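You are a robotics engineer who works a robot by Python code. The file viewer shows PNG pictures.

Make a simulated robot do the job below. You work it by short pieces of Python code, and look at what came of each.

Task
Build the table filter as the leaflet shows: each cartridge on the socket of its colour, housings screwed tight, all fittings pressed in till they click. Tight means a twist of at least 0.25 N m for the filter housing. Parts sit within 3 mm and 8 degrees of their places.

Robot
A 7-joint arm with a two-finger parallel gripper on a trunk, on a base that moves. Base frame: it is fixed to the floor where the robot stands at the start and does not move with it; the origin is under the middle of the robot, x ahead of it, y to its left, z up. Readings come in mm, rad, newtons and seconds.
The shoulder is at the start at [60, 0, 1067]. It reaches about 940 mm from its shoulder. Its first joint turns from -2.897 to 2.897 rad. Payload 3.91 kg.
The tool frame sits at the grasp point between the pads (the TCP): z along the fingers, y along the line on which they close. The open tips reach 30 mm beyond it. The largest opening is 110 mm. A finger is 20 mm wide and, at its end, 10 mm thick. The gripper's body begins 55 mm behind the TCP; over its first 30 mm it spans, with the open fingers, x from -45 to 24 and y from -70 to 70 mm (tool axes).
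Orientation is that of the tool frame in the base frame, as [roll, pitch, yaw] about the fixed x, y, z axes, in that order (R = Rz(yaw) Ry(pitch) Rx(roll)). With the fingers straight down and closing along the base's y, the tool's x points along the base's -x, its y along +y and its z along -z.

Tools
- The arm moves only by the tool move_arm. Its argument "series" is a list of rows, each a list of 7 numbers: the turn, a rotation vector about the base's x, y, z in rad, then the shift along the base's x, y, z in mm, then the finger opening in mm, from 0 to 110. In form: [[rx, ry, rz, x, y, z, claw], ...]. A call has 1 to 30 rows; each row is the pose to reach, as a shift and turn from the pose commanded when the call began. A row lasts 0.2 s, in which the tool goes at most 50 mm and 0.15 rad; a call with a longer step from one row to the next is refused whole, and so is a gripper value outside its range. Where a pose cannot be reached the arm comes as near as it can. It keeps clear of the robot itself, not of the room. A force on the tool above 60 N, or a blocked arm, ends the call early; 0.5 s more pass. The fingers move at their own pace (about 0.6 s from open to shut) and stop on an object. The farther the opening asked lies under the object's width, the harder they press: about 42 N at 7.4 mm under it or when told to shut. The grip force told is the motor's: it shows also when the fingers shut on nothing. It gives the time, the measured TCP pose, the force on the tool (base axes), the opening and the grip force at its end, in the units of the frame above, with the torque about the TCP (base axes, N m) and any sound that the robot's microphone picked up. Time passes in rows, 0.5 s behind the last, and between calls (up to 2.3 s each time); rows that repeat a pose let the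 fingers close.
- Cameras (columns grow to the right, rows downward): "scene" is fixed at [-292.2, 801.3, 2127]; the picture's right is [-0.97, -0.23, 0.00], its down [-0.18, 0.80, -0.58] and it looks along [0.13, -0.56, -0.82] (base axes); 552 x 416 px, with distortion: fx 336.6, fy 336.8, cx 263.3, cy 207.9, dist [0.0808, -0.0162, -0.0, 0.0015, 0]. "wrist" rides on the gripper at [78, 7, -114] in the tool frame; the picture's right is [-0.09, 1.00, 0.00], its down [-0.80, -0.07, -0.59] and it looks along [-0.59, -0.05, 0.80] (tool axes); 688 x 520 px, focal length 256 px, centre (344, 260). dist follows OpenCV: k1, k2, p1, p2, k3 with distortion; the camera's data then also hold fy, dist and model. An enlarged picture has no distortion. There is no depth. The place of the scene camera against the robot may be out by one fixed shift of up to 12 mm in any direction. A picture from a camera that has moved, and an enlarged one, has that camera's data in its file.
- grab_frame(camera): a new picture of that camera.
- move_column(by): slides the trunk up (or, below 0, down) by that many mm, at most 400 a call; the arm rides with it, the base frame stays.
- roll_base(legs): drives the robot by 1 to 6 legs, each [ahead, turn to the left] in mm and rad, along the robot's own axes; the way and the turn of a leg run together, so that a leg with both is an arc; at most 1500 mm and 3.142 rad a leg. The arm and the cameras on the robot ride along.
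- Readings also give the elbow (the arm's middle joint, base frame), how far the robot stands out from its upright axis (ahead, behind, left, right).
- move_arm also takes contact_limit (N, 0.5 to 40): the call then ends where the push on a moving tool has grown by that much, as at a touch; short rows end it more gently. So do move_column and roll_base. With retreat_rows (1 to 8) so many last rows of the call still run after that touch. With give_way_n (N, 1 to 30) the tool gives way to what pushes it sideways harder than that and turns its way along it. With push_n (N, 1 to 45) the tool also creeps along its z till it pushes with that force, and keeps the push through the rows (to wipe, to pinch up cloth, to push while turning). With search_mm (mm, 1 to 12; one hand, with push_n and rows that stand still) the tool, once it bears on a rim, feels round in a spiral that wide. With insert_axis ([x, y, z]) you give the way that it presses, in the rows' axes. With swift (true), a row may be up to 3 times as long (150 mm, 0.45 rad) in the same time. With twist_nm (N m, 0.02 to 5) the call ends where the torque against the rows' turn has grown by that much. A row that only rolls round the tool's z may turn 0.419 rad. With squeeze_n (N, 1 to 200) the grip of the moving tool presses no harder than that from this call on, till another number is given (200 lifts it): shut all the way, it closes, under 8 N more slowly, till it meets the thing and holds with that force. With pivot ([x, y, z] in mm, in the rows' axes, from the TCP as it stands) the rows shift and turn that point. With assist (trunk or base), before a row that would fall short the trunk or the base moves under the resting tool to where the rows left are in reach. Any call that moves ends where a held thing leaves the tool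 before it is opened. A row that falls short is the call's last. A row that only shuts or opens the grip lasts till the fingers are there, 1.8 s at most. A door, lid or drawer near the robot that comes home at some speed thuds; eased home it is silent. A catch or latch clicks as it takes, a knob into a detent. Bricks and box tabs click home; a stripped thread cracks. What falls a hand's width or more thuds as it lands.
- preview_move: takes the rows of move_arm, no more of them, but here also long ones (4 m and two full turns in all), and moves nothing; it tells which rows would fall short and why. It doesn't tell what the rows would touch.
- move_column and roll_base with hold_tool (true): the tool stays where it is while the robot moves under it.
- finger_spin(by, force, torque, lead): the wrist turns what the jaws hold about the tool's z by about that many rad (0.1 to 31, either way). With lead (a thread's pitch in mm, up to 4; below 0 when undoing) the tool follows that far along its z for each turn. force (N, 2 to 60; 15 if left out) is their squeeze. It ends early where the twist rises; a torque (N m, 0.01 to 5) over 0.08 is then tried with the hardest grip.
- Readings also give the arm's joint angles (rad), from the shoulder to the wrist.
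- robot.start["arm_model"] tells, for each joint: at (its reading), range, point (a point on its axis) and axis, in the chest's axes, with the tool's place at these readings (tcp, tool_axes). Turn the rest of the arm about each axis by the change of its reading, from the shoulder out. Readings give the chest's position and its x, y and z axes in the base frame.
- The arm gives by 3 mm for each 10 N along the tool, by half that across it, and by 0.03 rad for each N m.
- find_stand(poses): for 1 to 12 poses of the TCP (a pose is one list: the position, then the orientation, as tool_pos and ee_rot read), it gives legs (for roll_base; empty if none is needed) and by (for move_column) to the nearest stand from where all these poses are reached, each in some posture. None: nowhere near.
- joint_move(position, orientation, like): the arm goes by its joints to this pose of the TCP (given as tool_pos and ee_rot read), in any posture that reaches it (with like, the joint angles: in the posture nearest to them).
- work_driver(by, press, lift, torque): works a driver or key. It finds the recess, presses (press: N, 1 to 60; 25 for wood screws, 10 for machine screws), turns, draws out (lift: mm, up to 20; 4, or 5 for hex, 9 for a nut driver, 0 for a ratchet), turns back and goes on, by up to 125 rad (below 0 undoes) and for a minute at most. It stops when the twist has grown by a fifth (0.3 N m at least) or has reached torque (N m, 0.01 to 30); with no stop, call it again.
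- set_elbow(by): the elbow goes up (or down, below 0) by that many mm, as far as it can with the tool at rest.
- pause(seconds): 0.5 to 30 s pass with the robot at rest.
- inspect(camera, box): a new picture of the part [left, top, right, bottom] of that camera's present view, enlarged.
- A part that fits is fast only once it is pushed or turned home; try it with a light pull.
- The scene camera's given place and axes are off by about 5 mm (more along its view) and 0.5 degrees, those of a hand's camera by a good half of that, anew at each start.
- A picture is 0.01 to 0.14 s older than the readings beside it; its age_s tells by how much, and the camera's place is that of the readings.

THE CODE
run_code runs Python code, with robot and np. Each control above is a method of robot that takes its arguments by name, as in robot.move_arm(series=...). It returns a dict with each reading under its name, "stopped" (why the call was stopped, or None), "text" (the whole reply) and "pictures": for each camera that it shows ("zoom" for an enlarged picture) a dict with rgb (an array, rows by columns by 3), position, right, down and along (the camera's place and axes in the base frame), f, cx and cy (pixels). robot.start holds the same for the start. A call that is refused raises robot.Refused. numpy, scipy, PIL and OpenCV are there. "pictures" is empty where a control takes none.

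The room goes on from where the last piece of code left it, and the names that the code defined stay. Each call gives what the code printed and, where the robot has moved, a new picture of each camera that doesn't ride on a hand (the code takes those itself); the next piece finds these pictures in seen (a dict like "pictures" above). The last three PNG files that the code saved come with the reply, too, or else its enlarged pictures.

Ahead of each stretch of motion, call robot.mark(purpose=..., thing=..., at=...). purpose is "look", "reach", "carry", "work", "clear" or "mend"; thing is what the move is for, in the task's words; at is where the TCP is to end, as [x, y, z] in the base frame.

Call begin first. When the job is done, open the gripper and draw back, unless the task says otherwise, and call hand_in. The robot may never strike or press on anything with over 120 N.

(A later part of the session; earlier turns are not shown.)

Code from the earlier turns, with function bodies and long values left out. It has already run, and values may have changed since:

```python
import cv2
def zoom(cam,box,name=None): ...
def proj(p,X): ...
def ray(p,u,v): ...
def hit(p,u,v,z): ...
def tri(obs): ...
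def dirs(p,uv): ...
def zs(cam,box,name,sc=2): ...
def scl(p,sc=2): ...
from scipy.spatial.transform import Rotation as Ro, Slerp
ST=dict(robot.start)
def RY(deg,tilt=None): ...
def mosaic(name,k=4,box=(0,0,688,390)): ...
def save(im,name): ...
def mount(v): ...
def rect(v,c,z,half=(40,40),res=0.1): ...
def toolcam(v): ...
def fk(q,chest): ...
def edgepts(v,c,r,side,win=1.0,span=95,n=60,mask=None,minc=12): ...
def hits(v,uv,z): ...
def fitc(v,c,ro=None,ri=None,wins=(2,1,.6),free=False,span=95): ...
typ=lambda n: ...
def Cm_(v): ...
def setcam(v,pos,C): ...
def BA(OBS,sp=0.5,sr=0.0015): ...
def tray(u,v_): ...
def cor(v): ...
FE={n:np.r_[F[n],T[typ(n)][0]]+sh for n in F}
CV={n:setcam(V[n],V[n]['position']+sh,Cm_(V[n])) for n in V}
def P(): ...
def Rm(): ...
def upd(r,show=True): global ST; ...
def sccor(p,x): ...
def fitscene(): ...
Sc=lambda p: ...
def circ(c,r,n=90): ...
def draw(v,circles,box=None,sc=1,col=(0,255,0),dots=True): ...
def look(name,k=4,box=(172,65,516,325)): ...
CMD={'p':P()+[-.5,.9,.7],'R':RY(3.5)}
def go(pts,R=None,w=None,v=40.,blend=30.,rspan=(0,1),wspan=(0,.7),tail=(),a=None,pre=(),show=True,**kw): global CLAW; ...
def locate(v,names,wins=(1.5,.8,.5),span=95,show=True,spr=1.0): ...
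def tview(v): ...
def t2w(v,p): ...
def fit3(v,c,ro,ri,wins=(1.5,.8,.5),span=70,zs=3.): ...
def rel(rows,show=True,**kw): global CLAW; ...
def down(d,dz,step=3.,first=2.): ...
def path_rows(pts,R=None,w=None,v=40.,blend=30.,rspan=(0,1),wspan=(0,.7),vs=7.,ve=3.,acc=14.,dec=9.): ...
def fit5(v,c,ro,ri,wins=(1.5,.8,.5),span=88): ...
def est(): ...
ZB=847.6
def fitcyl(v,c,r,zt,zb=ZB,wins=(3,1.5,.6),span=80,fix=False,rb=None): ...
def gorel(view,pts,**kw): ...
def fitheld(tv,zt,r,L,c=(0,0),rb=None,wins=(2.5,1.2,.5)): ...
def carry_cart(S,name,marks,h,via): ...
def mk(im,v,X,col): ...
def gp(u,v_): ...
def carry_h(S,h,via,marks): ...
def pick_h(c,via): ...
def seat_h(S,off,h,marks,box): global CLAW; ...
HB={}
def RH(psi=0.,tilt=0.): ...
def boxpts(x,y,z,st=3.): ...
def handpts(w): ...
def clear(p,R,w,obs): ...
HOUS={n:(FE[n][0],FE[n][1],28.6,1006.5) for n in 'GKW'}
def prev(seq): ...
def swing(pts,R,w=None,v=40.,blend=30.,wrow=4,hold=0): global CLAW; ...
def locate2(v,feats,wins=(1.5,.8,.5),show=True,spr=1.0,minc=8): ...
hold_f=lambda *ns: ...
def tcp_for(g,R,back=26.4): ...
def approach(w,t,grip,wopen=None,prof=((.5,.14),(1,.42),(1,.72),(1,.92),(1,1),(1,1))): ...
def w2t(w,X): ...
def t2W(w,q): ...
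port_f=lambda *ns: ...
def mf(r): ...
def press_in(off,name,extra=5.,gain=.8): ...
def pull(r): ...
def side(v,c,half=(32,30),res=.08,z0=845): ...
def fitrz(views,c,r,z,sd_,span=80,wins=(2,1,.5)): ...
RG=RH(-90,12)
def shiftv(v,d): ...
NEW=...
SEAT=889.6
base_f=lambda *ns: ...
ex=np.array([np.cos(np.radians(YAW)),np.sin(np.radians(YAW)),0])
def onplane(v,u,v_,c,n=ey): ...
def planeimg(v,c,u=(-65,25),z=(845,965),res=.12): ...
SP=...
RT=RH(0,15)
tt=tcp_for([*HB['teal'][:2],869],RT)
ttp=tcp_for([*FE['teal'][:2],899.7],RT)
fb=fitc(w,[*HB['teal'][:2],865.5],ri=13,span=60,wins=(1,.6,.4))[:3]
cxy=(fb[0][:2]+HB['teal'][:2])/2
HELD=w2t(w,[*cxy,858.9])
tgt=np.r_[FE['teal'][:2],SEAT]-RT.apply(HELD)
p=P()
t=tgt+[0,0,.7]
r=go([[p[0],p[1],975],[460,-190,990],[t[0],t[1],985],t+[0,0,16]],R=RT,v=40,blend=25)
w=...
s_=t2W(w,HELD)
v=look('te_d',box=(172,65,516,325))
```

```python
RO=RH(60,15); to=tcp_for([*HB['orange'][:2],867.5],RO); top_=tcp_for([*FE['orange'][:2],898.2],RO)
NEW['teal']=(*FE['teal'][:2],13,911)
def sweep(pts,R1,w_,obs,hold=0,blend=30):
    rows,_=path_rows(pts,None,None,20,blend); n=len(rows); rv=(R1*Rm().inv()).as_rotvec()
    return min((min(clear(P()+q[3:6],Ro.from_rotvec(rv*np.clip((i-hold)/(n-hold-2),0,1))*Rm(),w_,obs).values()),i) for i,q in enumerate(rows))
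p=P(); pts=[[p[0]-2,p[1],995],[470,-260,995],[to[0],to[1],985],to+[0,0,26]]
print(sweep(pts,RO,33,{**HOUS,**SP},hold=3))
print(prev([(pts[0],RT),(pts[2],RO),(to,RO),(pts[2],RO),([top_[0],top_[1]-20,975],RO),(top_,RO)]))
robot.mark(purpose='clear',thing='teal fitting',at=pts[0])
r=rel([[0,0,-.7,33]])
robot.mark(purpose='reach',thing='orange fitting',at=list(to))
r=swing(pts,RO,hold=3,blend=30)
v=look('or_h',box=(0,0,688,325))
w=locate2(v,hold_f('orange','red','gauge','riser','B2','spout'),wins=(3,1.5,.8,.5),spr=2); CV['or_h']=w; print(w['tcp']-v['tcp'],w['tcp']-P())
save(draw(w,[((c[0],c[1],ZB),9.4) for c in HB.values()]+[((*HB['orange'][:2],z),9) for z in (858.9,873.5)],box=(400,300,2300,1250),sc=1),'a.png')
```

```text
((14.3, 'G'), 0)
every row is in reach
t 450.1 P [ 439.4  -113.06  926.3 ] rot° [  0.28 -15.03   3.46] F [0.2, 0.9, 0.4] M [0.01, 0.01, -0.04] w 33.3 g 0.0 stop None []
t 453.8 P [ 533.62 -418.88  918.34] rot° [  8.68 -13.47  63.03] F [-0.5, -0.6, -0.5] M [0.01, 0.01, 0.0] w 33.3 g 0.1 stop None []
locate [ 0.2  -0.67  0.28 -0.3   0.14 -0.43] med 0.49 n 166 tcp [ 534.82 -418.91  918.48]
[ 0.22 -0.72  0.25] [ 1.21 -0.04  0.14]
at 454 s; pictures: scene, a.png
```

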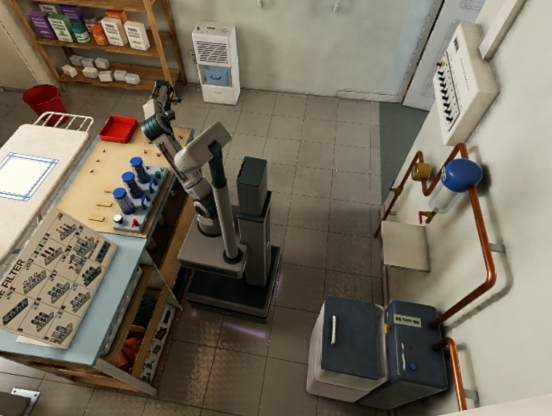

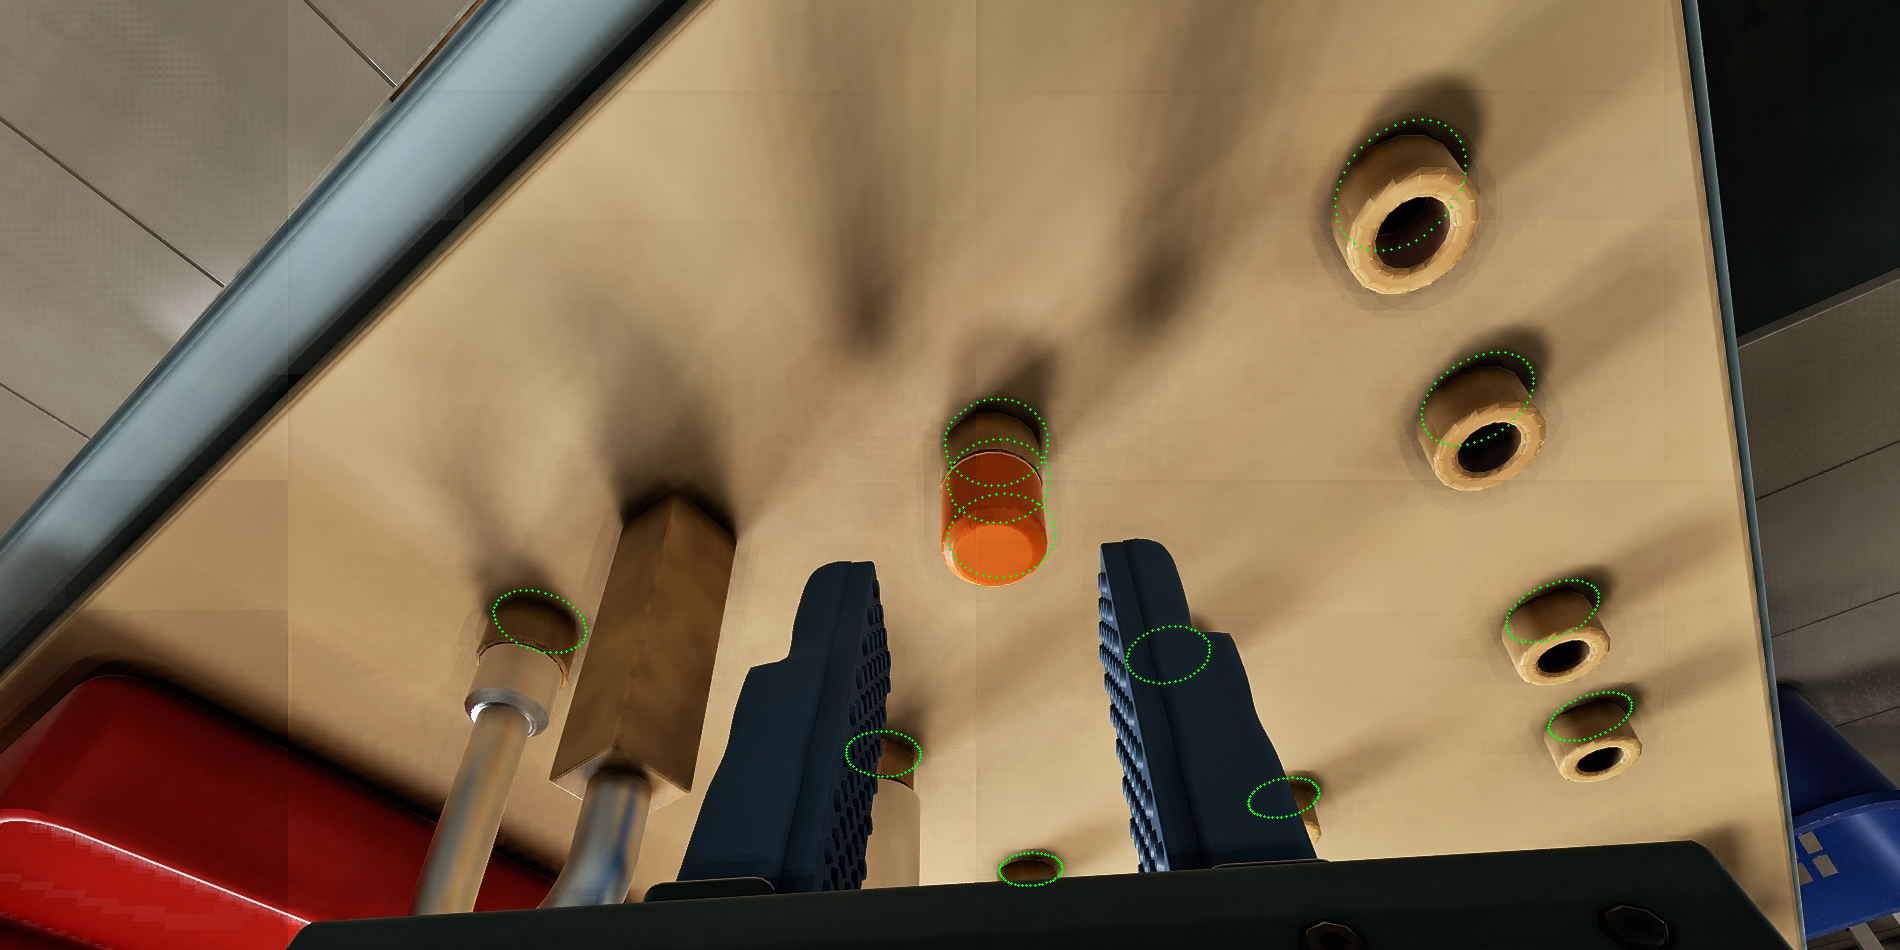

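```python
for vn,n in (('te_h','gauge'),('te_h','red'),('re_h','A1'),('ga_h','B1')):
    print(vn,n,fitrz([CV[vn]],HB[n],9.4,858,'far',span=95,wins=(1,.6,.4)),fitrz([CV[vn]],HB[n],5.1,858,'near',span=95,wins=(1,.6,.4)))
htop=lambda *ns:[(HB[n]*[1,1,0]+[0,0,858.1],r_,s_,95) for n in ns for r_,s_ in ((9.4,'far'),(5.1,'near'))]
d0=np.r_[(HB['B2']-hit(v,400+1413,300+231,858.1))[:2],0]; print(d0)
w=locate2(shiftv(v,d0),htop('B1','B2','A1','A2')+hold_f('orange','B1','B2'),wins=(1.2,.8,.5),spr=1.5); CV['or_h']=w; print(w['tcp']-v['tcp'],w['tcp']-P())
save(draw(w,[((c[0],c[1],z),9.4) for c in HB.values() for z in (ZB,858.1)]+[((*HB['orange'][:2],z),9) for z in (873.5,)],box=(1200,380,2100,1100),sc=1.7),'a.png')
```

```text
te_h gauge (array([  9.16, 857.73]), np.float64(0.11)) (array([  5.32, 858.18]), np.float64(0.08))
te_h red (array([  8.88, 858.12]), np.float64(0.1)) (array([  5.05, 856.58]), np.float64(0.12))
re_h A1 (array([  9.14, 857.42]), np.float64(0.07)) (array([  5.11, 857.46]), np.float64(0.04))
ga_h B1 (array([  9.09, 857.56]), np.float64(0.12)) (array([  5.09, 857.5 ]), np.float64(0.04))
[-1.04 -1.5   0.  ]
locate [ 0.01 -0.6   0.72 -0.3   0.05  1.58] med 0.42 n 448 tcp [ 533.41 -420.23  918.92]
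[-1.19 -2.04  0.69] [-0.2  -1.35  0.58]
at 454 s; pictures: a.png
```

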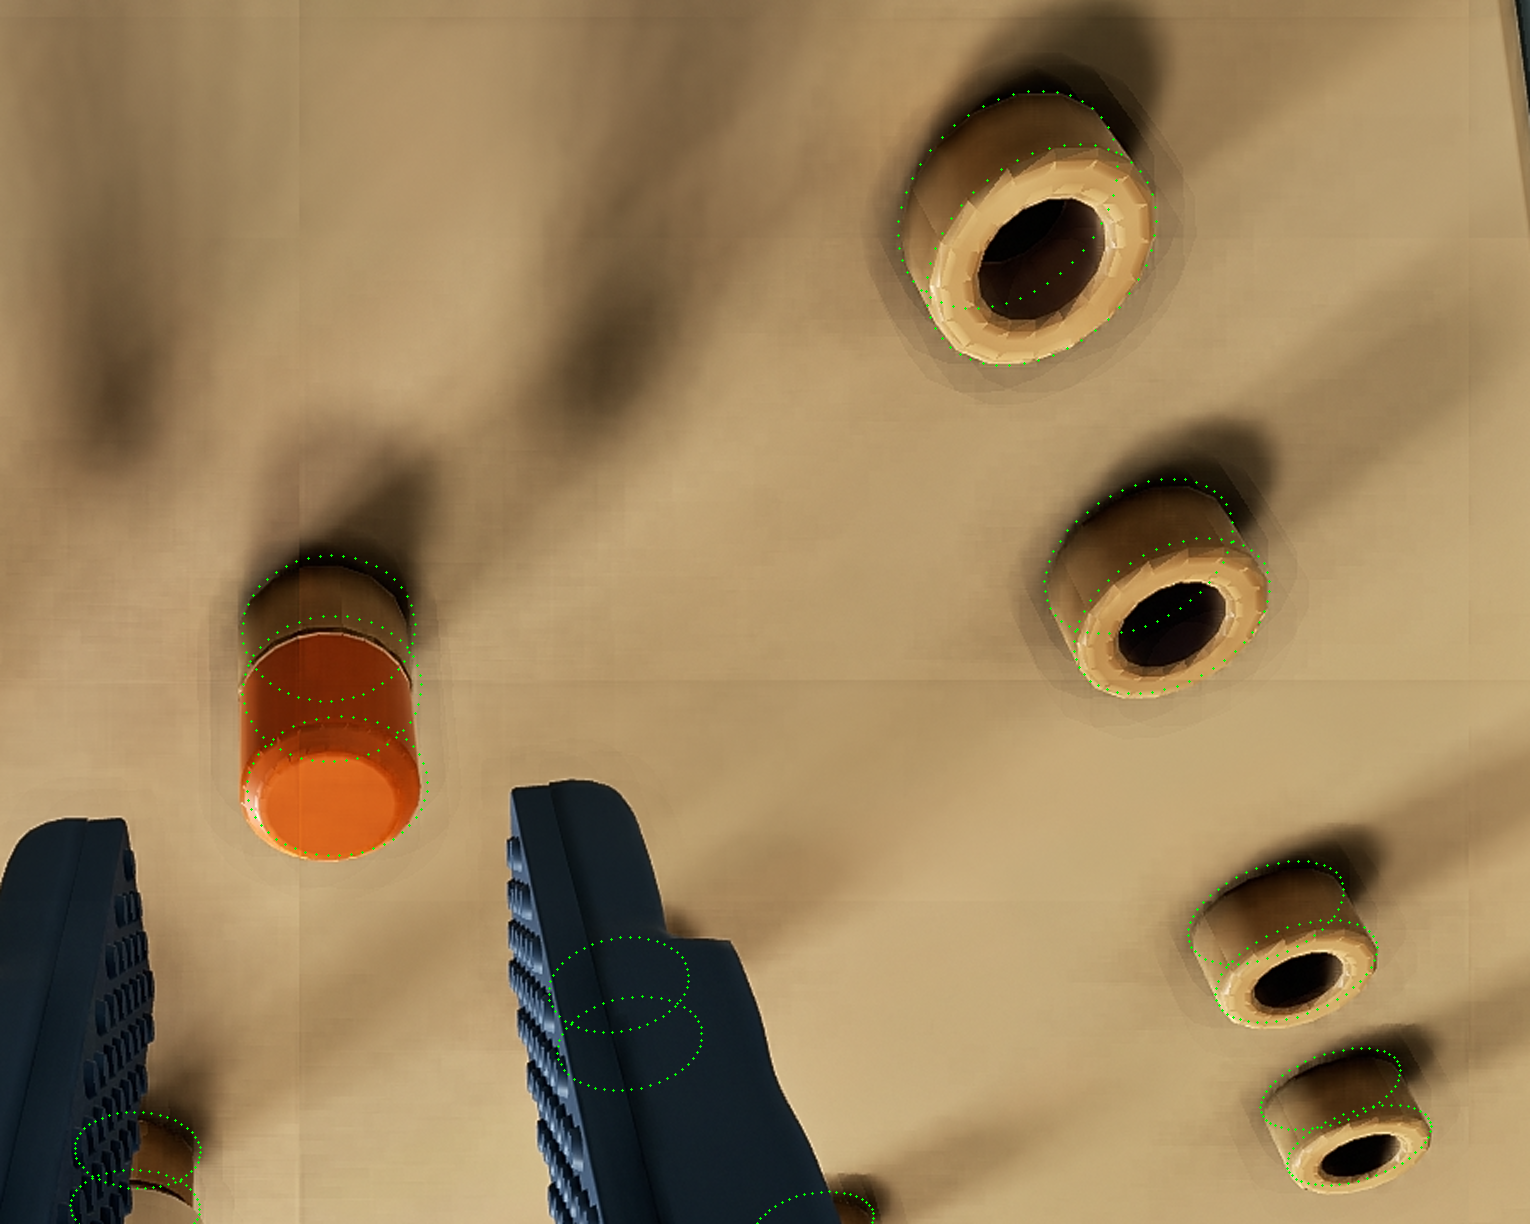

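```python
fo=fitc(w,[*(HB['orange'][:2]+[.6,.8]),858.9],ri=9,span=70,wins=(.8,.5,.4))[:3]; print(fo,HB['orange'])
to=tcp_for([*fo[0][:2],867.5],RO); dfr=w['tcp']-v['tcp']
r=approach(w,to,40)
v=look('or_g',box=(0,0,688,325))
htop=lambda *ns:[(HB[n]*[1,1,0]+[0,0,857.6],r_,s_,95) for n in ns for r_,s_ in ((9.1,'far'),(5.1,'near'))]
w=locate2(shiftv(v,dfr),htop('B1','B2','A1','A2'),wins=(2,1,.5),spr=1.5)
fb=fitc(w,fo[0],ri=9,span=60,wins=(1,.6,.4))[:3]; print(fb)
save(draw(w,[(fb[0],9),(fb[0]+[0,0,14.6],9)],box=(1200,700,1600,1100),sc=2),'b.png')
assert 15<ST['width']<19
HELD=w2t(w,fb[0])
tgt=np.r_[FE['orange'][:2],SEAT]-RO.apply(HELD); print(tgt)
robot.mark(purpose='carry',thing='orange fitting',at=list(tgt))
p=P(); t=tgt+[0,.6,.3]
pts=[[p[0],p[1],975],[t[0],t[1]-4,978],t+[0,0,16.5]]
print(sweep(pts,RO,18,{**HOUS,**SP}))
r=go(pts,R=RO,v=40,blend=25); print(r['joint angles'],CMD['p'])
v=look('or_p',box=(0,0,688,325))
w=locate2(shiftv(v,dfr*.6),port_f('grey')+[(FE['orange'],5.08,'near',70),(FE['orange'],9.4,'near',120)]+base_f('orange','grey'),wins=(2.5,1.2,.5),spr=1.5)
s_=t2W(w,HELD); print(s_-[*FE['orange'][:2],SEAT], fitc(w,s_-[0,0,10],ri=4.5,span=55,wins=(.8,.5))[:3],FE['orange'])
save(draw(w,[(FE[n],r_) for n in ('orange','grey') for r_ in (9.4,5.08)]+[(FE[n]*[1,1,0]+[0,0,878.5],9.4) for n in ('orange','grey')]+[(s_-[0,0,10],4.5),(s_,9)],box=(1200,450,2000,1050),sc=2),'a.png')
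```

```text
(array([ 536.81, -410.98,  858.9 ]), 1, np.float64(0.03750743546437807)) [ 535.77 -411.41  847.6 ]
shift [  0.04   2.53 -26.1 ]
t 455.5 P [ 533.74 -415.76  893.16] rot° [  8.69 -13.47  63.05] F [-0.4, -0.3, 0.5] M [0.03, -0.02, 0.0] w 16.2 g 41.5 stop None ['mean force: [-0.11, -0.17, -0.08]']
locate [-1.03  3.68 -2.64 -0.61  0.    0.11] med 0.46 n 327 tcp [ 532.32 -413.07  890.81]
(array([ 536.62, -409.77,  858.9 ]), 1, np.float64(0.1557036688251996))
[ 519.41 -154.82  921.51]
((11.6, 'G'), 20)
t 458.8 P [ 519.87 -152.77  938.98] rot° [  8.46 -13.54  63.13] F [-0.5, 0.7, -0.6] M [0.02, 0.01, 0.01] w 16.2 g 42.1 stop None []
[-0.3, 0.169, -0.918, 1.993, 0.442, 1.127, -1.927] [ 519.22 -154.2   938.25]
locate [-0.63  0.13 -1.12 -0.13  0.58 -0.7 ] med 0.18 n 332 tcp [ 519.02 -153.08  937.86]
[-0.44  1.85 16.35] (array([ 523.5 , -149.14,  895.95]), 1, np.float64(0.1825888465526635)) [ 523.82 -151.66  889.04]
at 459 s; pictures: scene, b.png, a.png
```

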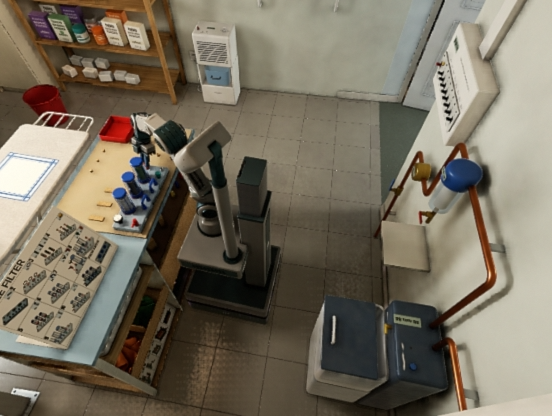

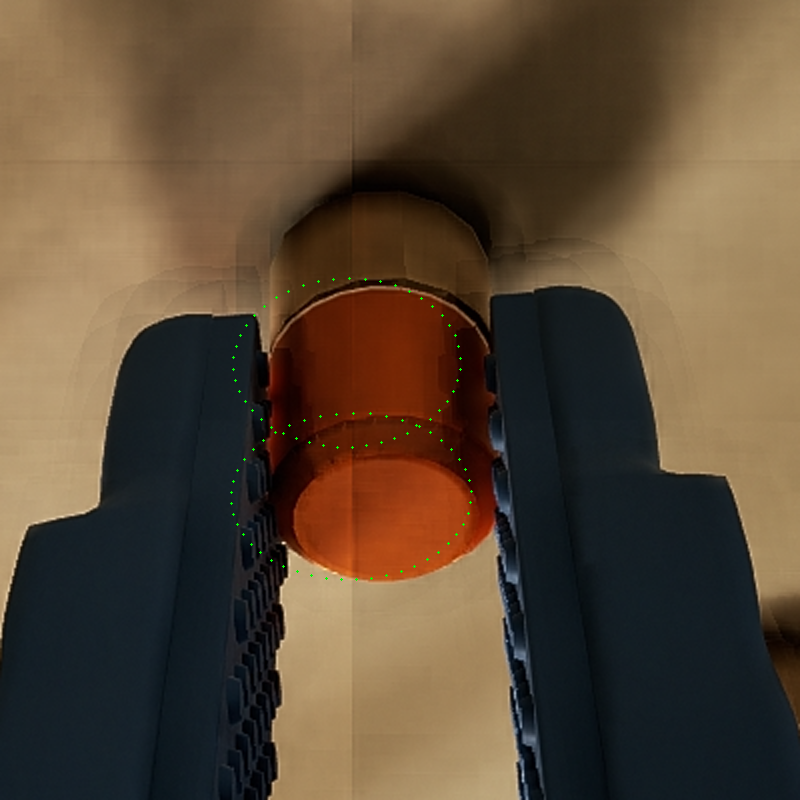

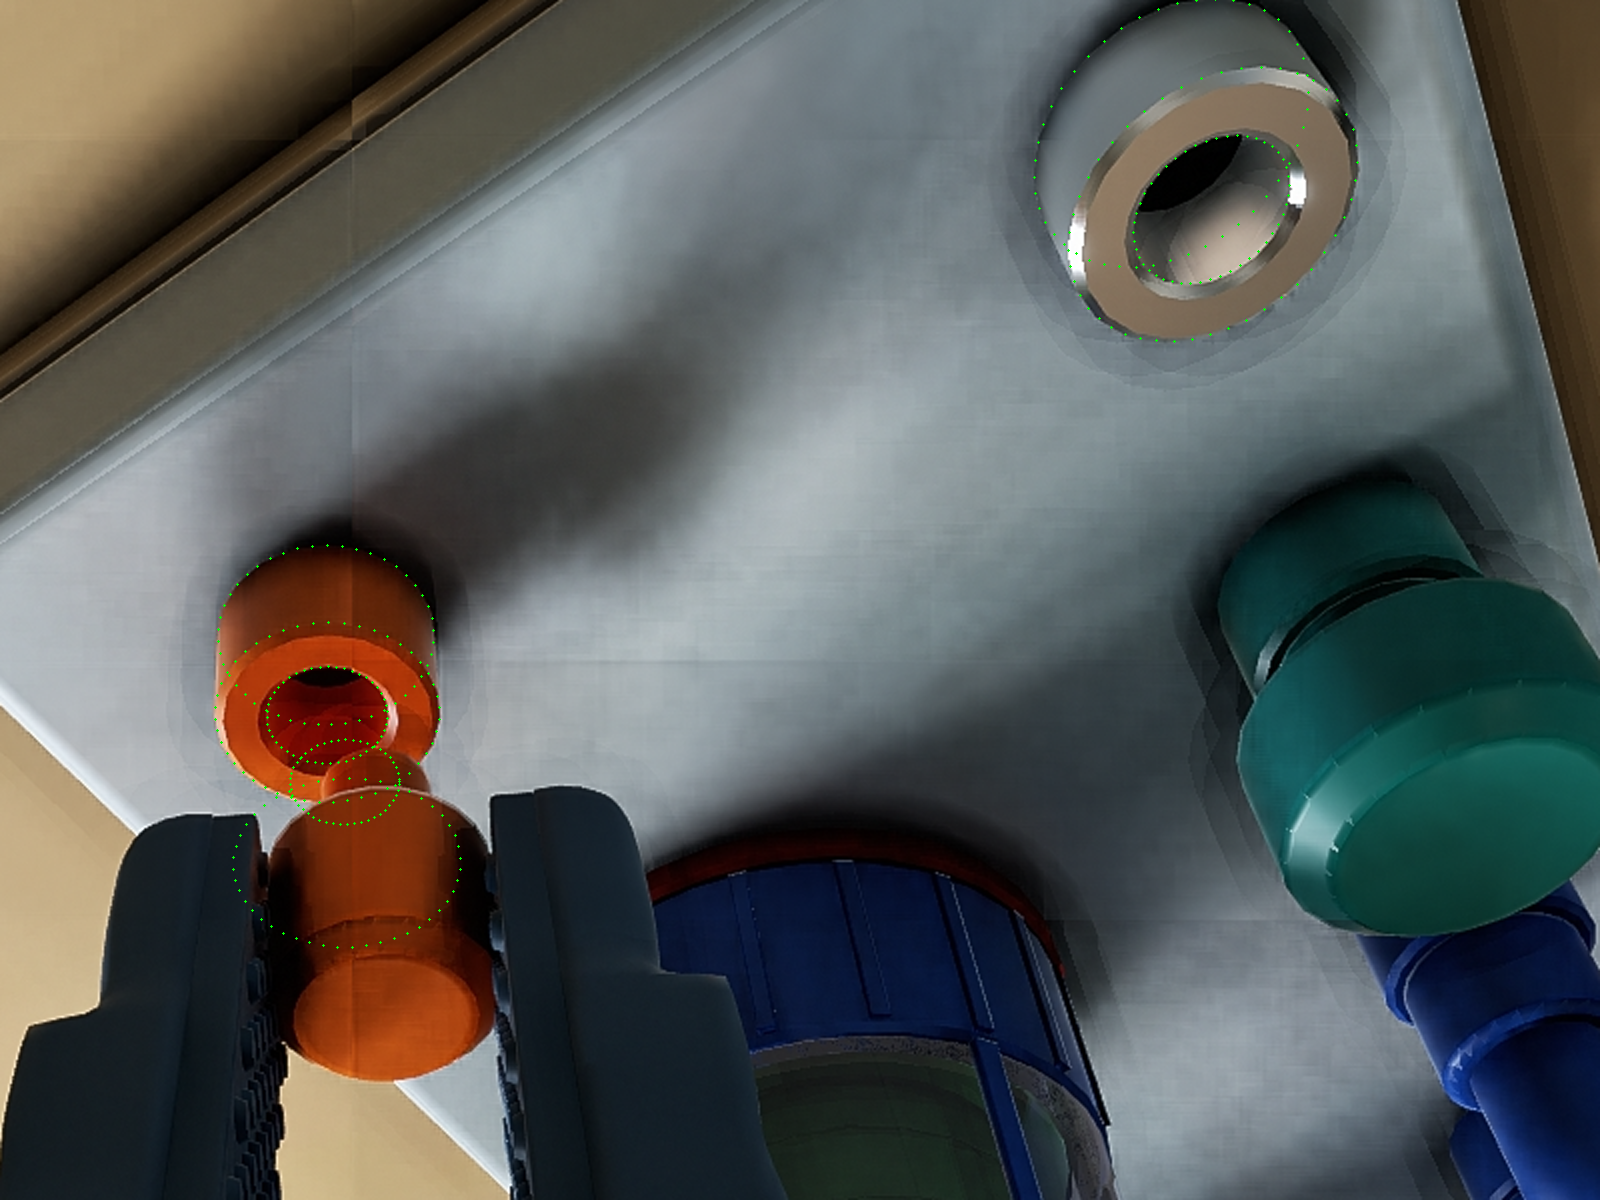

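```python
for dz in (33.3,34.3,35.3):
    z=w['tcp'][2]-dz
    c0=hit(w,1200+378/2,450+872/2,z); fb=fitc(w,c0,ri=9,span=60,wins=(1,.6,.4),free=False)[:3]
    fs=fitc(w,fb[0]-[0,0,10],ri=4.5,span=60,wins=(.6,.4))[:3]
    print(dz,fb[0]-[*FE['orange'][:2],SEAT],fs[0][:2]-FE['orange'][:2],'in hand',w2t(w,fb[0]+[0,0,8.6]))
z=w['tcp'][2]-34.3; fb=fitc(w,hit(w,1200+378/2,450+872/2,z),ri=9,span=60,wins=(1,.6,.4))[:3]; s_=fb[0]
save(draw(w,[(FE['orange'],5.08),(s_-[0,0,10],4.5),(s_,9),(s_+[0,0,14.6],9)],box=(1280,700,1500,1000),sc=4),'a.png')
```

```text
33.3 [-1.63  5.14 14.96] [-1.49  4.88] in hand [-0.59  0.02 25.75]
34.3 [-1.25  5.8  13.96] [-1.09  5.6 ] in hand [-1.07 -0.03 26.91]
35.3 [-0.83  6.46 12.96] [-0.69  6.31] in hand [-1.56 -0.11 28.08]
at 459 s; pictures: a.png
```

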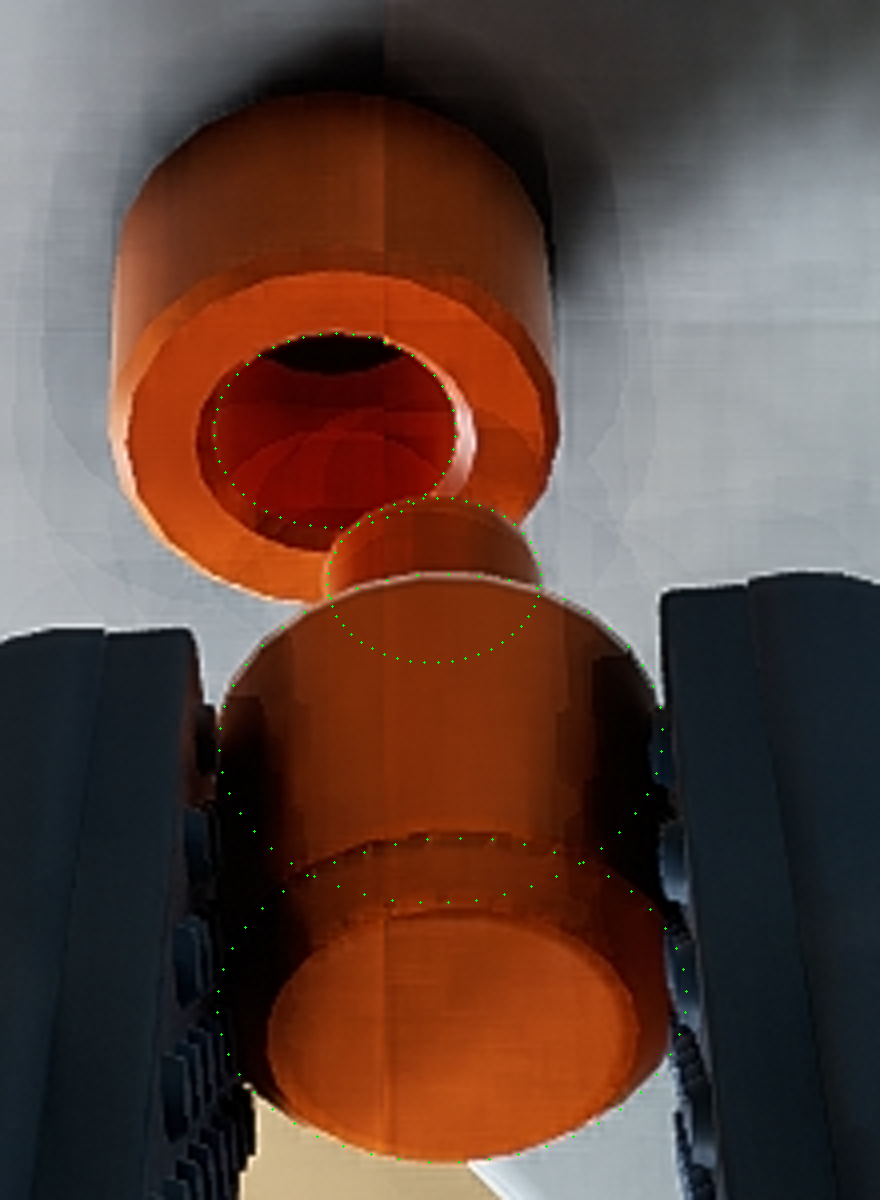

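```python
z=w['tcp'][2]-33.8; fb=fitc(w,hit(w,1200+378/2,450+872/2,z),ri=9,span=60,wins=(1,.6,.4))[0]
HELD=w2t(w,fb); off=fb-[*FE['orange'][:2],SEAT]; dfr=w['tcp']-v['tcp']; print(off)
r=rel([[*(-off[:2]*f),-z_] for f,z_ in ((.45,.2),(.85,.6),(1,1.2),(1,1.8))])
v=look('or_p2',box=(172,65,516,325))
w=locate2(shiftv(v,dfr),port_f('grey')+[(FE['orange'],5.08,'near',70),(FE['orange'],9.4,'near',120)]+base_f('orange','grey'),wins=(2.5,1.2,.5),spr=1.5)
s_=t2W(w,HELD); off=s_-[*FE['orange'][:2],SEAT]; print(off)
save(draw(w,[(FE['orange'],5.08),(FE['orange'],9.4),(s_-[0,0,10],4.5),(s_,9)],box=(592,440,812,740),sc=3),'a.png')
```

```text
[-1.46  5.46 14.46]
t 459.6 P [ 522.09 -159.33  937.53] rot° [  8.48 -13.59  63.1 ] F [-0.9, 0.1, 0.2] M [0.01, -0.03, -0.01] w 16.2 g 42.2 stop None []
locate [ 0.46  0.74  0.78  0.12  1.02 -1.36] med 0.16 n 341 tcp [ 521.2  -159.43  936.44]
[ 0.77 -0.87 13.05]
at 460 s; pictures: scene, a.png
```

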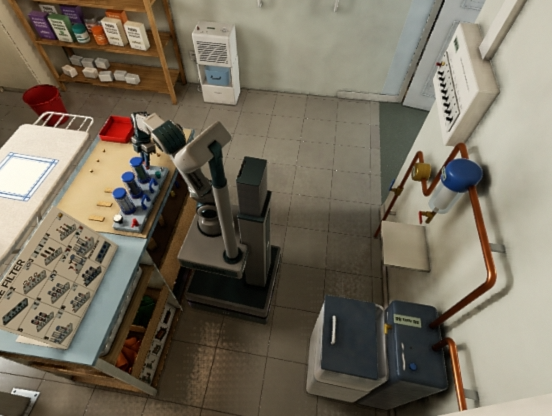

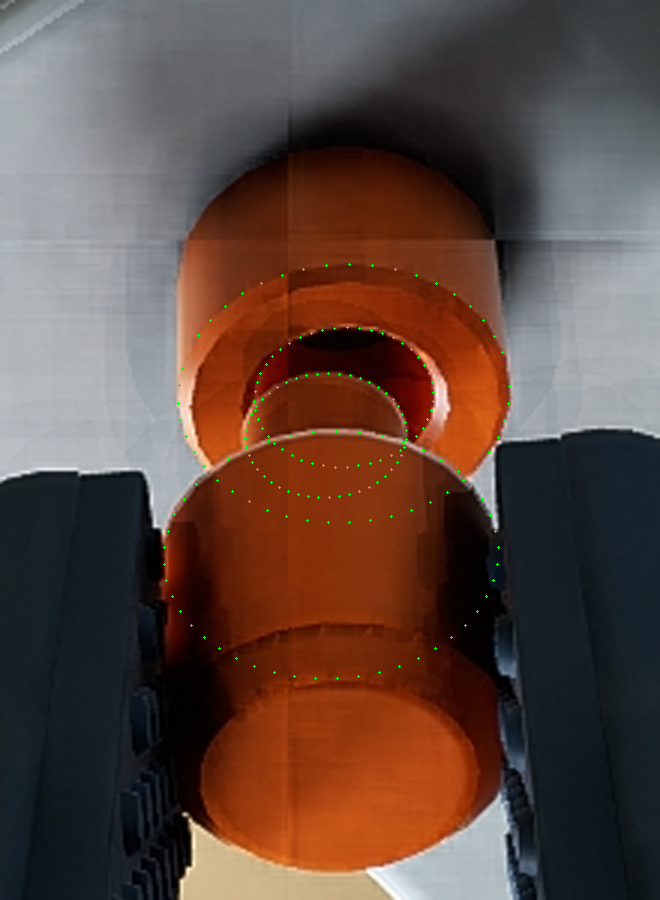

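```python
press_in(off,'orange fitting',gain=.7)
v=look('or_d',box=(172,65,516,325)); save(v['rgb'][300:1000,300:1100],'a.png')
```

```text
t 461.5 P [ 522.68 -158.8   932.4 ] rot° [  8.43 -13.54  63.03] F [0.9, 0.7, 2.0] M [-0.01, 0.03, 0.02] w 16.2 g 41.8 stop stopped in row 7: the force on the tool changed by as much as was asked; the commanded pose now lies on the row's line, as far along as the tool got ["stopped in row 7: the force on the tool changed by as much as was asked; the commanded pose now lies on the row's line, as far along as the tool got"]
no snap
at 462 s; pictures: scene, a.png
```

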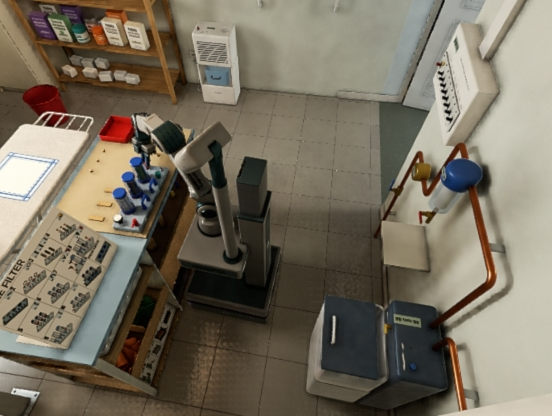

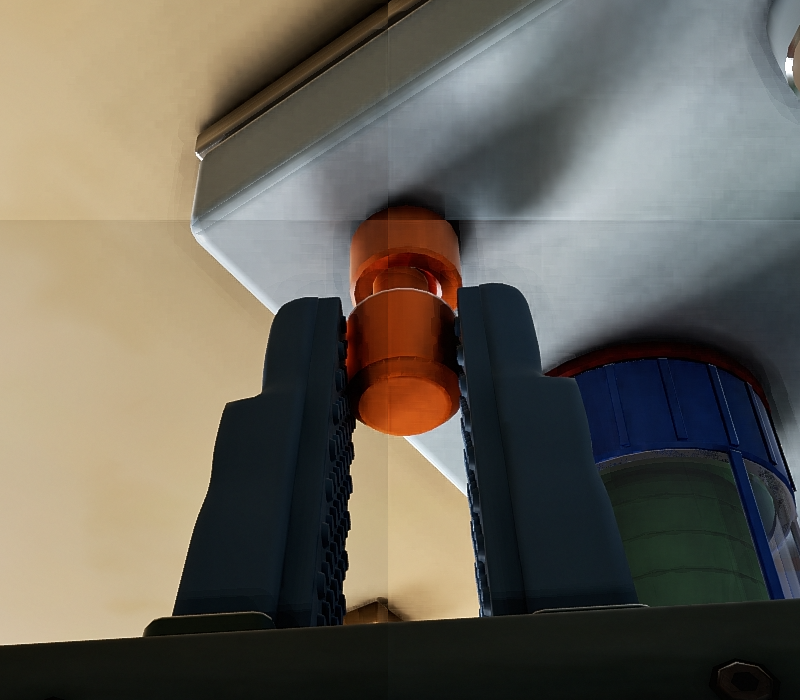

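```python
v=look('or_d',k=6,box=(287,150,516,280))
w=locate2(shiftv(v,dfr),port_f('grey')+[(FE['orange'],9.4,'near',110)]+base_f('orange','grey'),wins=(2.5,1.2,.5),spr=1.5)
s_=t2W(w,HELD); print(s_-[*FE['orange'][:2],SEAT])
fs=fitc(w,s_-[0,0,10],ri=4.5,span=60,wins=(.6,.4))[:3]; fb=fitc(w,s_,ri=9,span=60,wins=(.8,.5))[:3]; print(fs[0]-FE['orange'],fb[0]-FE['orange'])
im=draw(w,[(FE['orange'],5.08),(FE['orange'],9.4),(s_-[0,0,10],4.5),(s_,9)],box=(250,220,480,460),sc=4)
raw=cv2.resize(w['rgb'][220:460,250:480],None,fx=4,fy=4,interpolation=cv2.INTER_CUBIC)
save(np.hstack([im,raw]),'a.png')
```

```text
locate [-1.18  0.24  0.59  0.1   0.41 -0.39] med 0.14 n 168 tcp [ 521.12 -159.15  931.61]
[ 0.68 -0.63  8.21]
[ 0.64 -0.33 -1.23] [1.24 0.   8.77]
at 462 s; pictures: a.png
```

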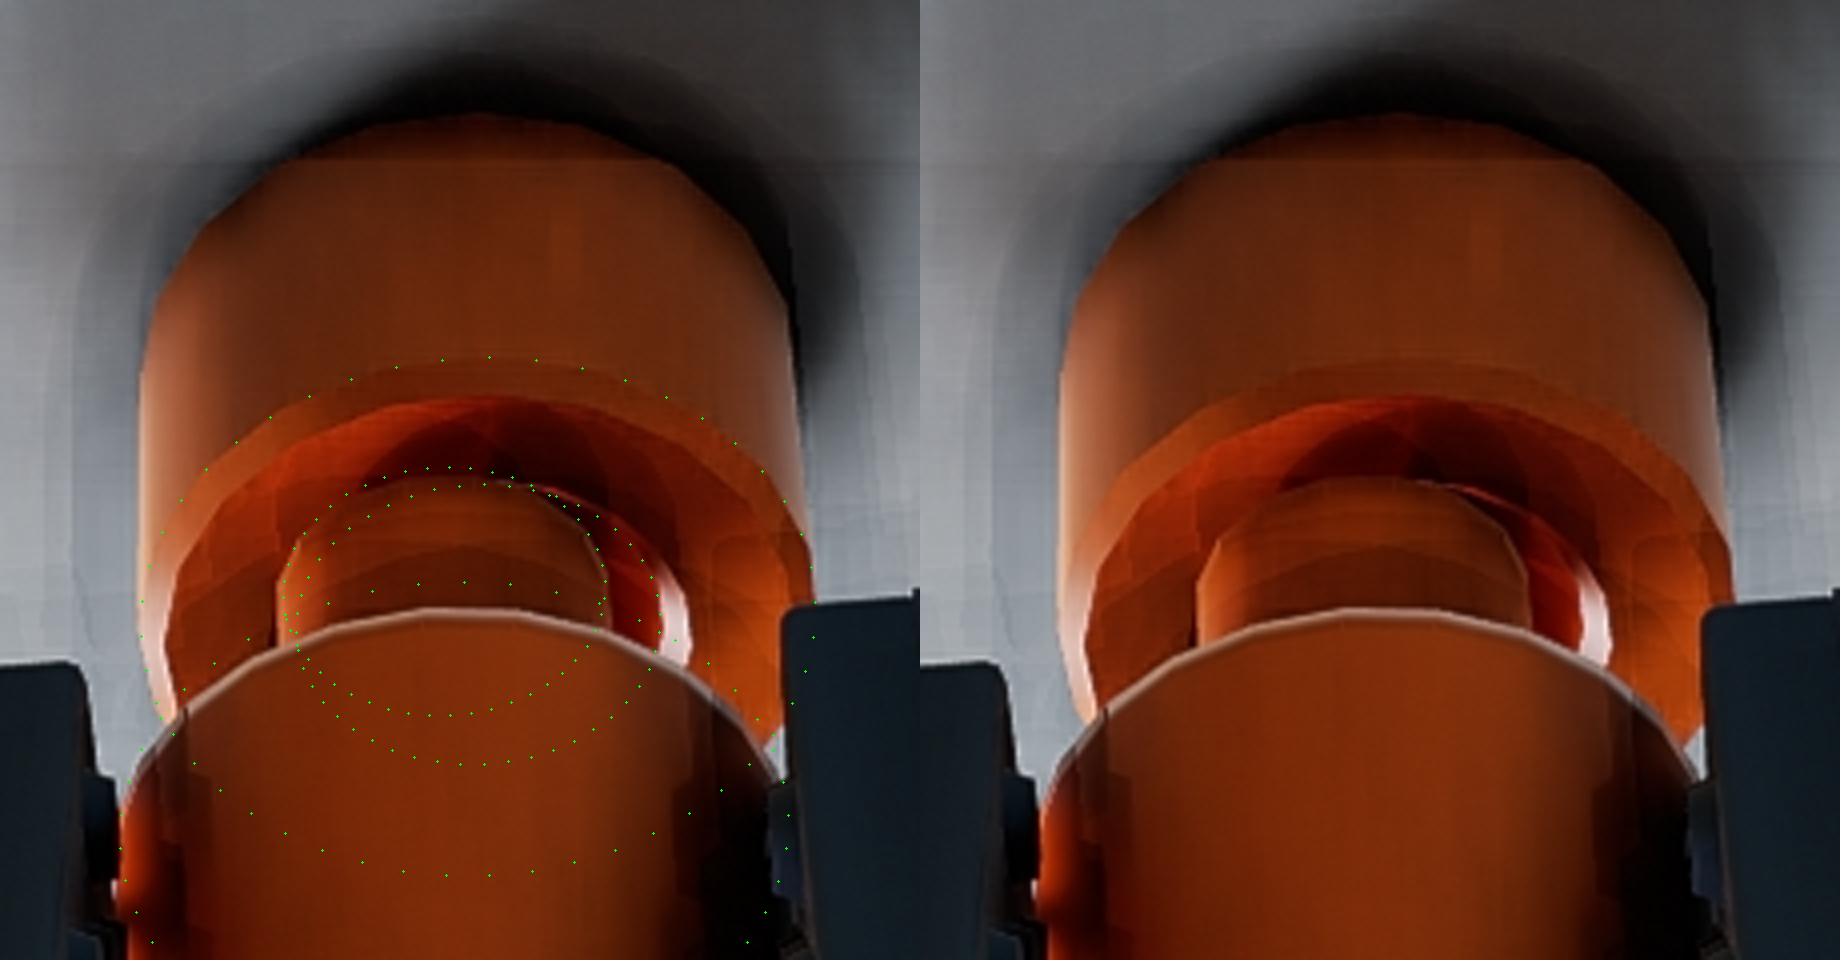

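```python
robot.mark(purpose='mend',thing='orange fitting',at=list(tgt))
# the stem's end lies on the port's top: that fixes its depth in the hand
TIP=w2t(w,fitc(w,hit(w,250+443/4,220+597/4,889.8),ri=4.5,span=60,wins=(.5,.35))[0]); print(t2W(w,TIP)-FE['orange'])
dfr=w['tcp']-v['tcp']
r=rel([[0,.3,1.5],[-.3,1.3,2.5],[-.35,1.8,2.3],[-.35,1.8,1.8]])
v=look('or_d',k=6,box=(287,150,516,280))
w=locate2(shiftv(v,dfr*.7),port_f('grey')+[(FE['orange'],9.4,'near',110)]+base_f('orange','grey'),wins=(2.5,1.2,.5),spr=1.5)
s_=t2W(w,TIP); off=s_-[*FE['orange'][:2],SEAT]; print(off)
save(draw(w,[(FE['orange'],5.08),(FE['orange'],9.4),(s_,4.5)],box=(250,220,480,460),sc=4),'a.png')
```

```text
[-0.12 -1.79  0.76]
t 462.8 P [ 520.72 -155.26  933.01] rot° [  8.48 -13.47  63.08] F [-0.8, -1.0, -0.1] M [0.0, -0.05, -0.01] w 16.2 g 42.0 stop None []
locate [ 0.42 -0.62  0.32  0.06  1.09 -1.59] med 0.15 n 159 tcp [ 519.98 -155.72  932.48]
[-1.3   1.61  1.06]
at 463 s; pictures: scene, a.png
```

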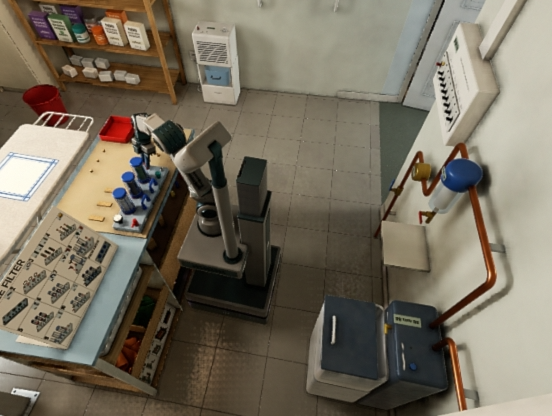

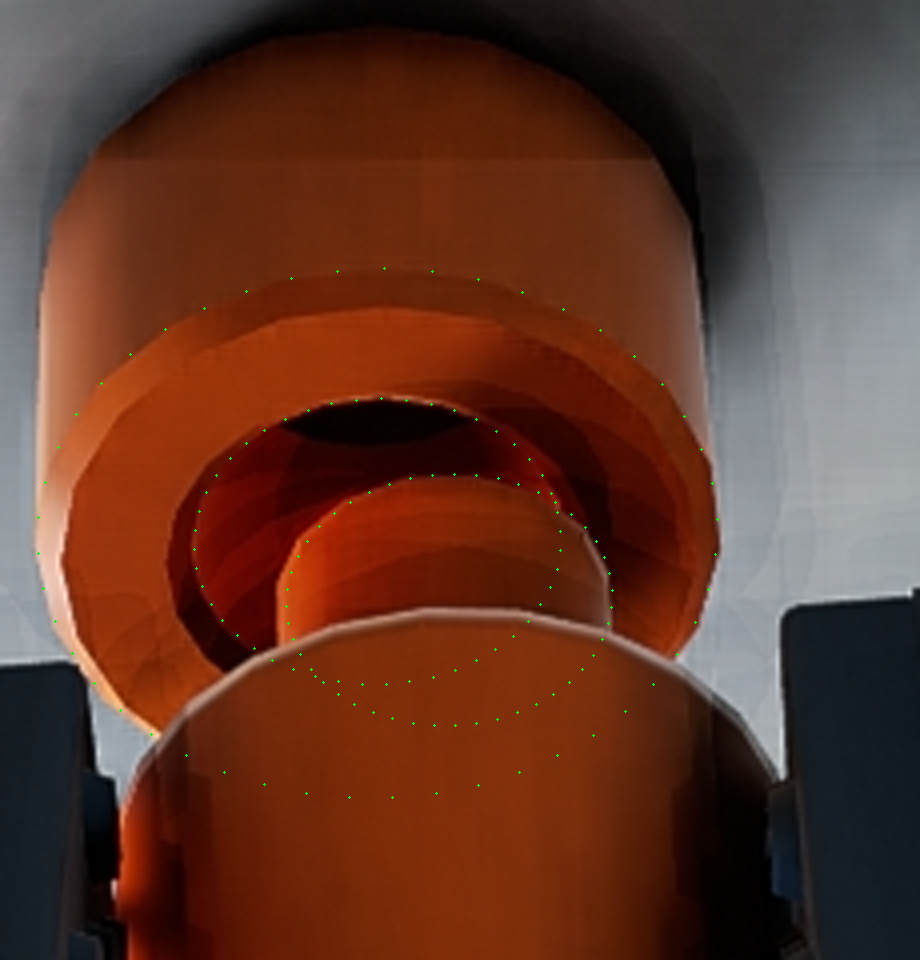

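```python
r=rel([[.8,-.9,0],[.8,-.9,-.6]]+[[.8,-.9,-z] for z in (2,4,6.5,9,11)],contact_limit=5)
v=look('or_d',k=6,box=(287,150,516,280))
w=locate2(shiftv(v,dfr*.7),port_f('grey')+[(FE['orange'],9.4,'near',110)]+base_f('orange','grey'),wins=(2.5,1.2,.5),spr=1.5)
s_=t2W(w,TIP); off=s_-[*FE['orange'][:2],SEAT]; print(off)
save(draw(w,[(FE['orange'],5.08),(FE['orange'],9.4),(s_,4.5)],box=(250,220,480,460),sc=3),'a.png')
```

```text
t 464.8 P [ 523.54 -156.74  922.56] rot° [  8.19 -13.45  63.12] F [-0.1, 0.4, 0.7] M [0.0, -0.02, -0.02] w 16.2 g 42.4 stop None []
locate [-1.21  0.24  0.47  0.16  0.45 -0.45] med 0.16 n 199 tcp [ 521.66 -156.85  922.07]
[ 0.48  0.31 -9.36]
at 465 s; pictures: scene, a.png
```

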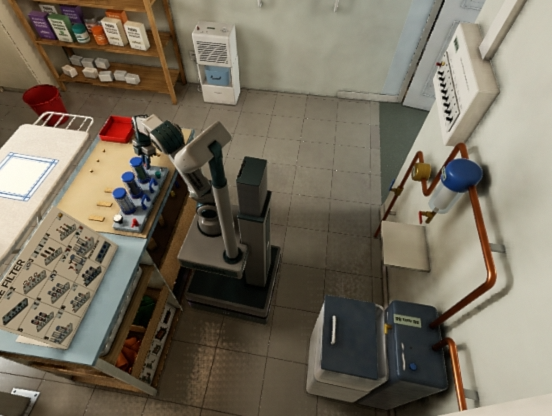

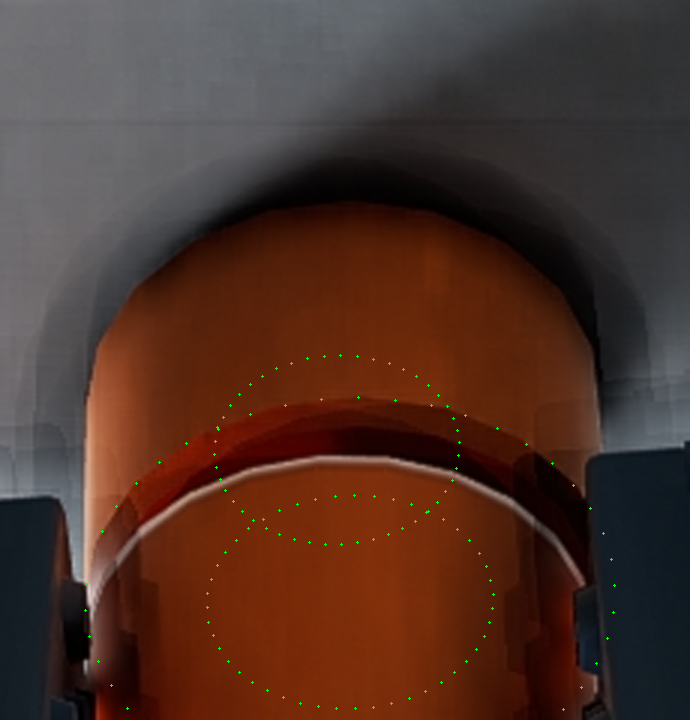

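```python
robot.mark(purpose='work',thing='orange fitting',at=list(P()))
r=rel([[0,0,-2],[0,0,-4],[0,0,-5.5]])
if 'snap' in r['text']: pull(r)
v=look('or_d',k=6,box=(287,150,516,280)); save(v['rgb'][150:600,150:600].repeat(2,0).repeat(2,1),'a.png')
```

```text
t 465.4 P [ 521.23 -157.01  921.18] rot° [  8.26 -13.58  63.15] F [-0.8, 1.5, 9.8] M [0.11, 0.04, -0.02] w 16.2 g 42.5 stop None []
at 465 s; pictures: scene, a.png
```

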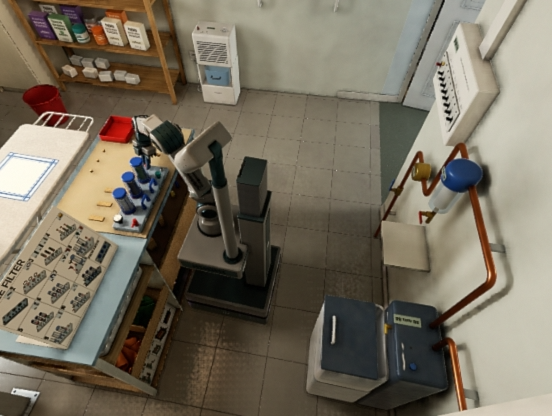

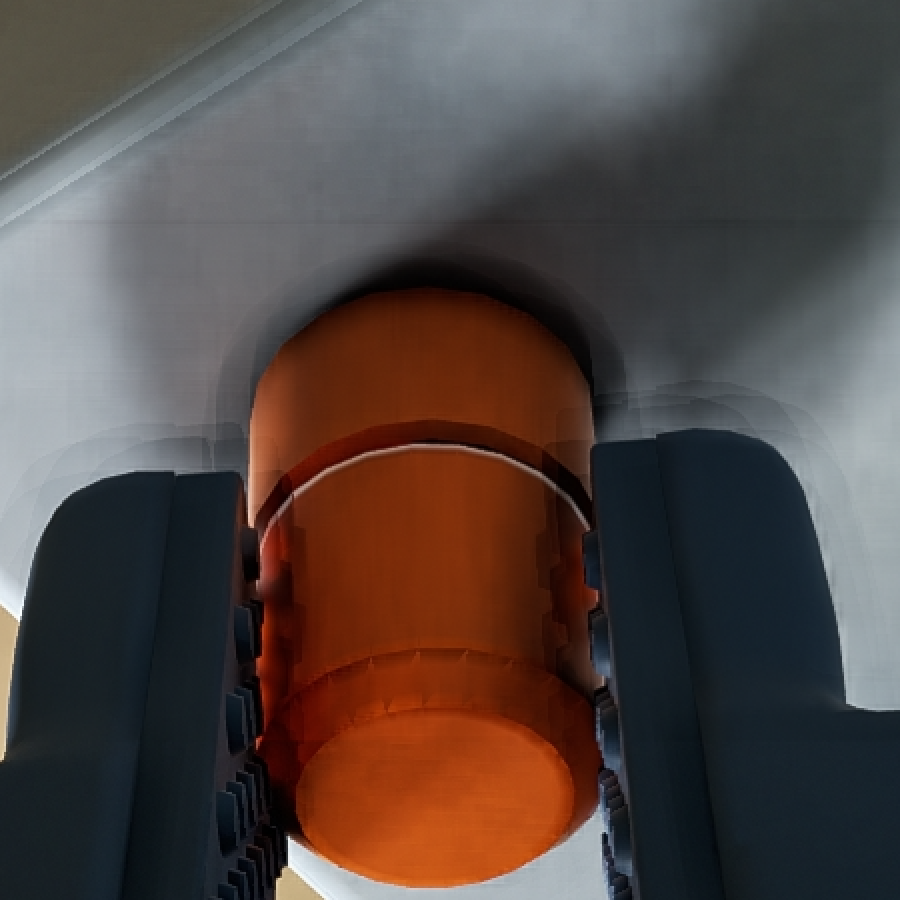

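```python
r=rel([[0,0,-2],[0,0,-3.8]])
if 'snap' in r['text']: pull(r)
v=look('or_d',k=6,box=(287,150,516,280)); save(v['rgb'][150:600,150:600].repeat(2,0).repeat(2,1),'a.png')
```

```text
t 466.0 P [ 521.27 -157.03  921.74] rot° [  8.53 -13.91  63.09] F [-2.2, 3.7, 21.9] M [0.42, -0.01, -0.04] w 16.2 g 42.0 stop None ['heard: snap']
t 467.1 P [ 521.26 -156.55  921.52] rot° [  8.42 -13.71  63.12] F [-1.1, 1.6, 0.6] M [0.16, -0.06, -0.01] w 16.2 g 41.8 stop None ['mean force: [-1.31, 2.72, -0.35]']
t 467.8 P [ 521.35 -156.8   921.4 ] rot° [  8.32 -13.61  63.02] F [-1.4, 2.2, -2.7] M [0.15, -0.06, -0.06] w 16.2 g 42.2 stop None ['mean force: [-1.85, 2.13, -3.0]']
pull [-1.85  2.13 -3.  ] moved [ 0.09  0.23 -0.35]
at 468 s; pictures: scene, a.png
```

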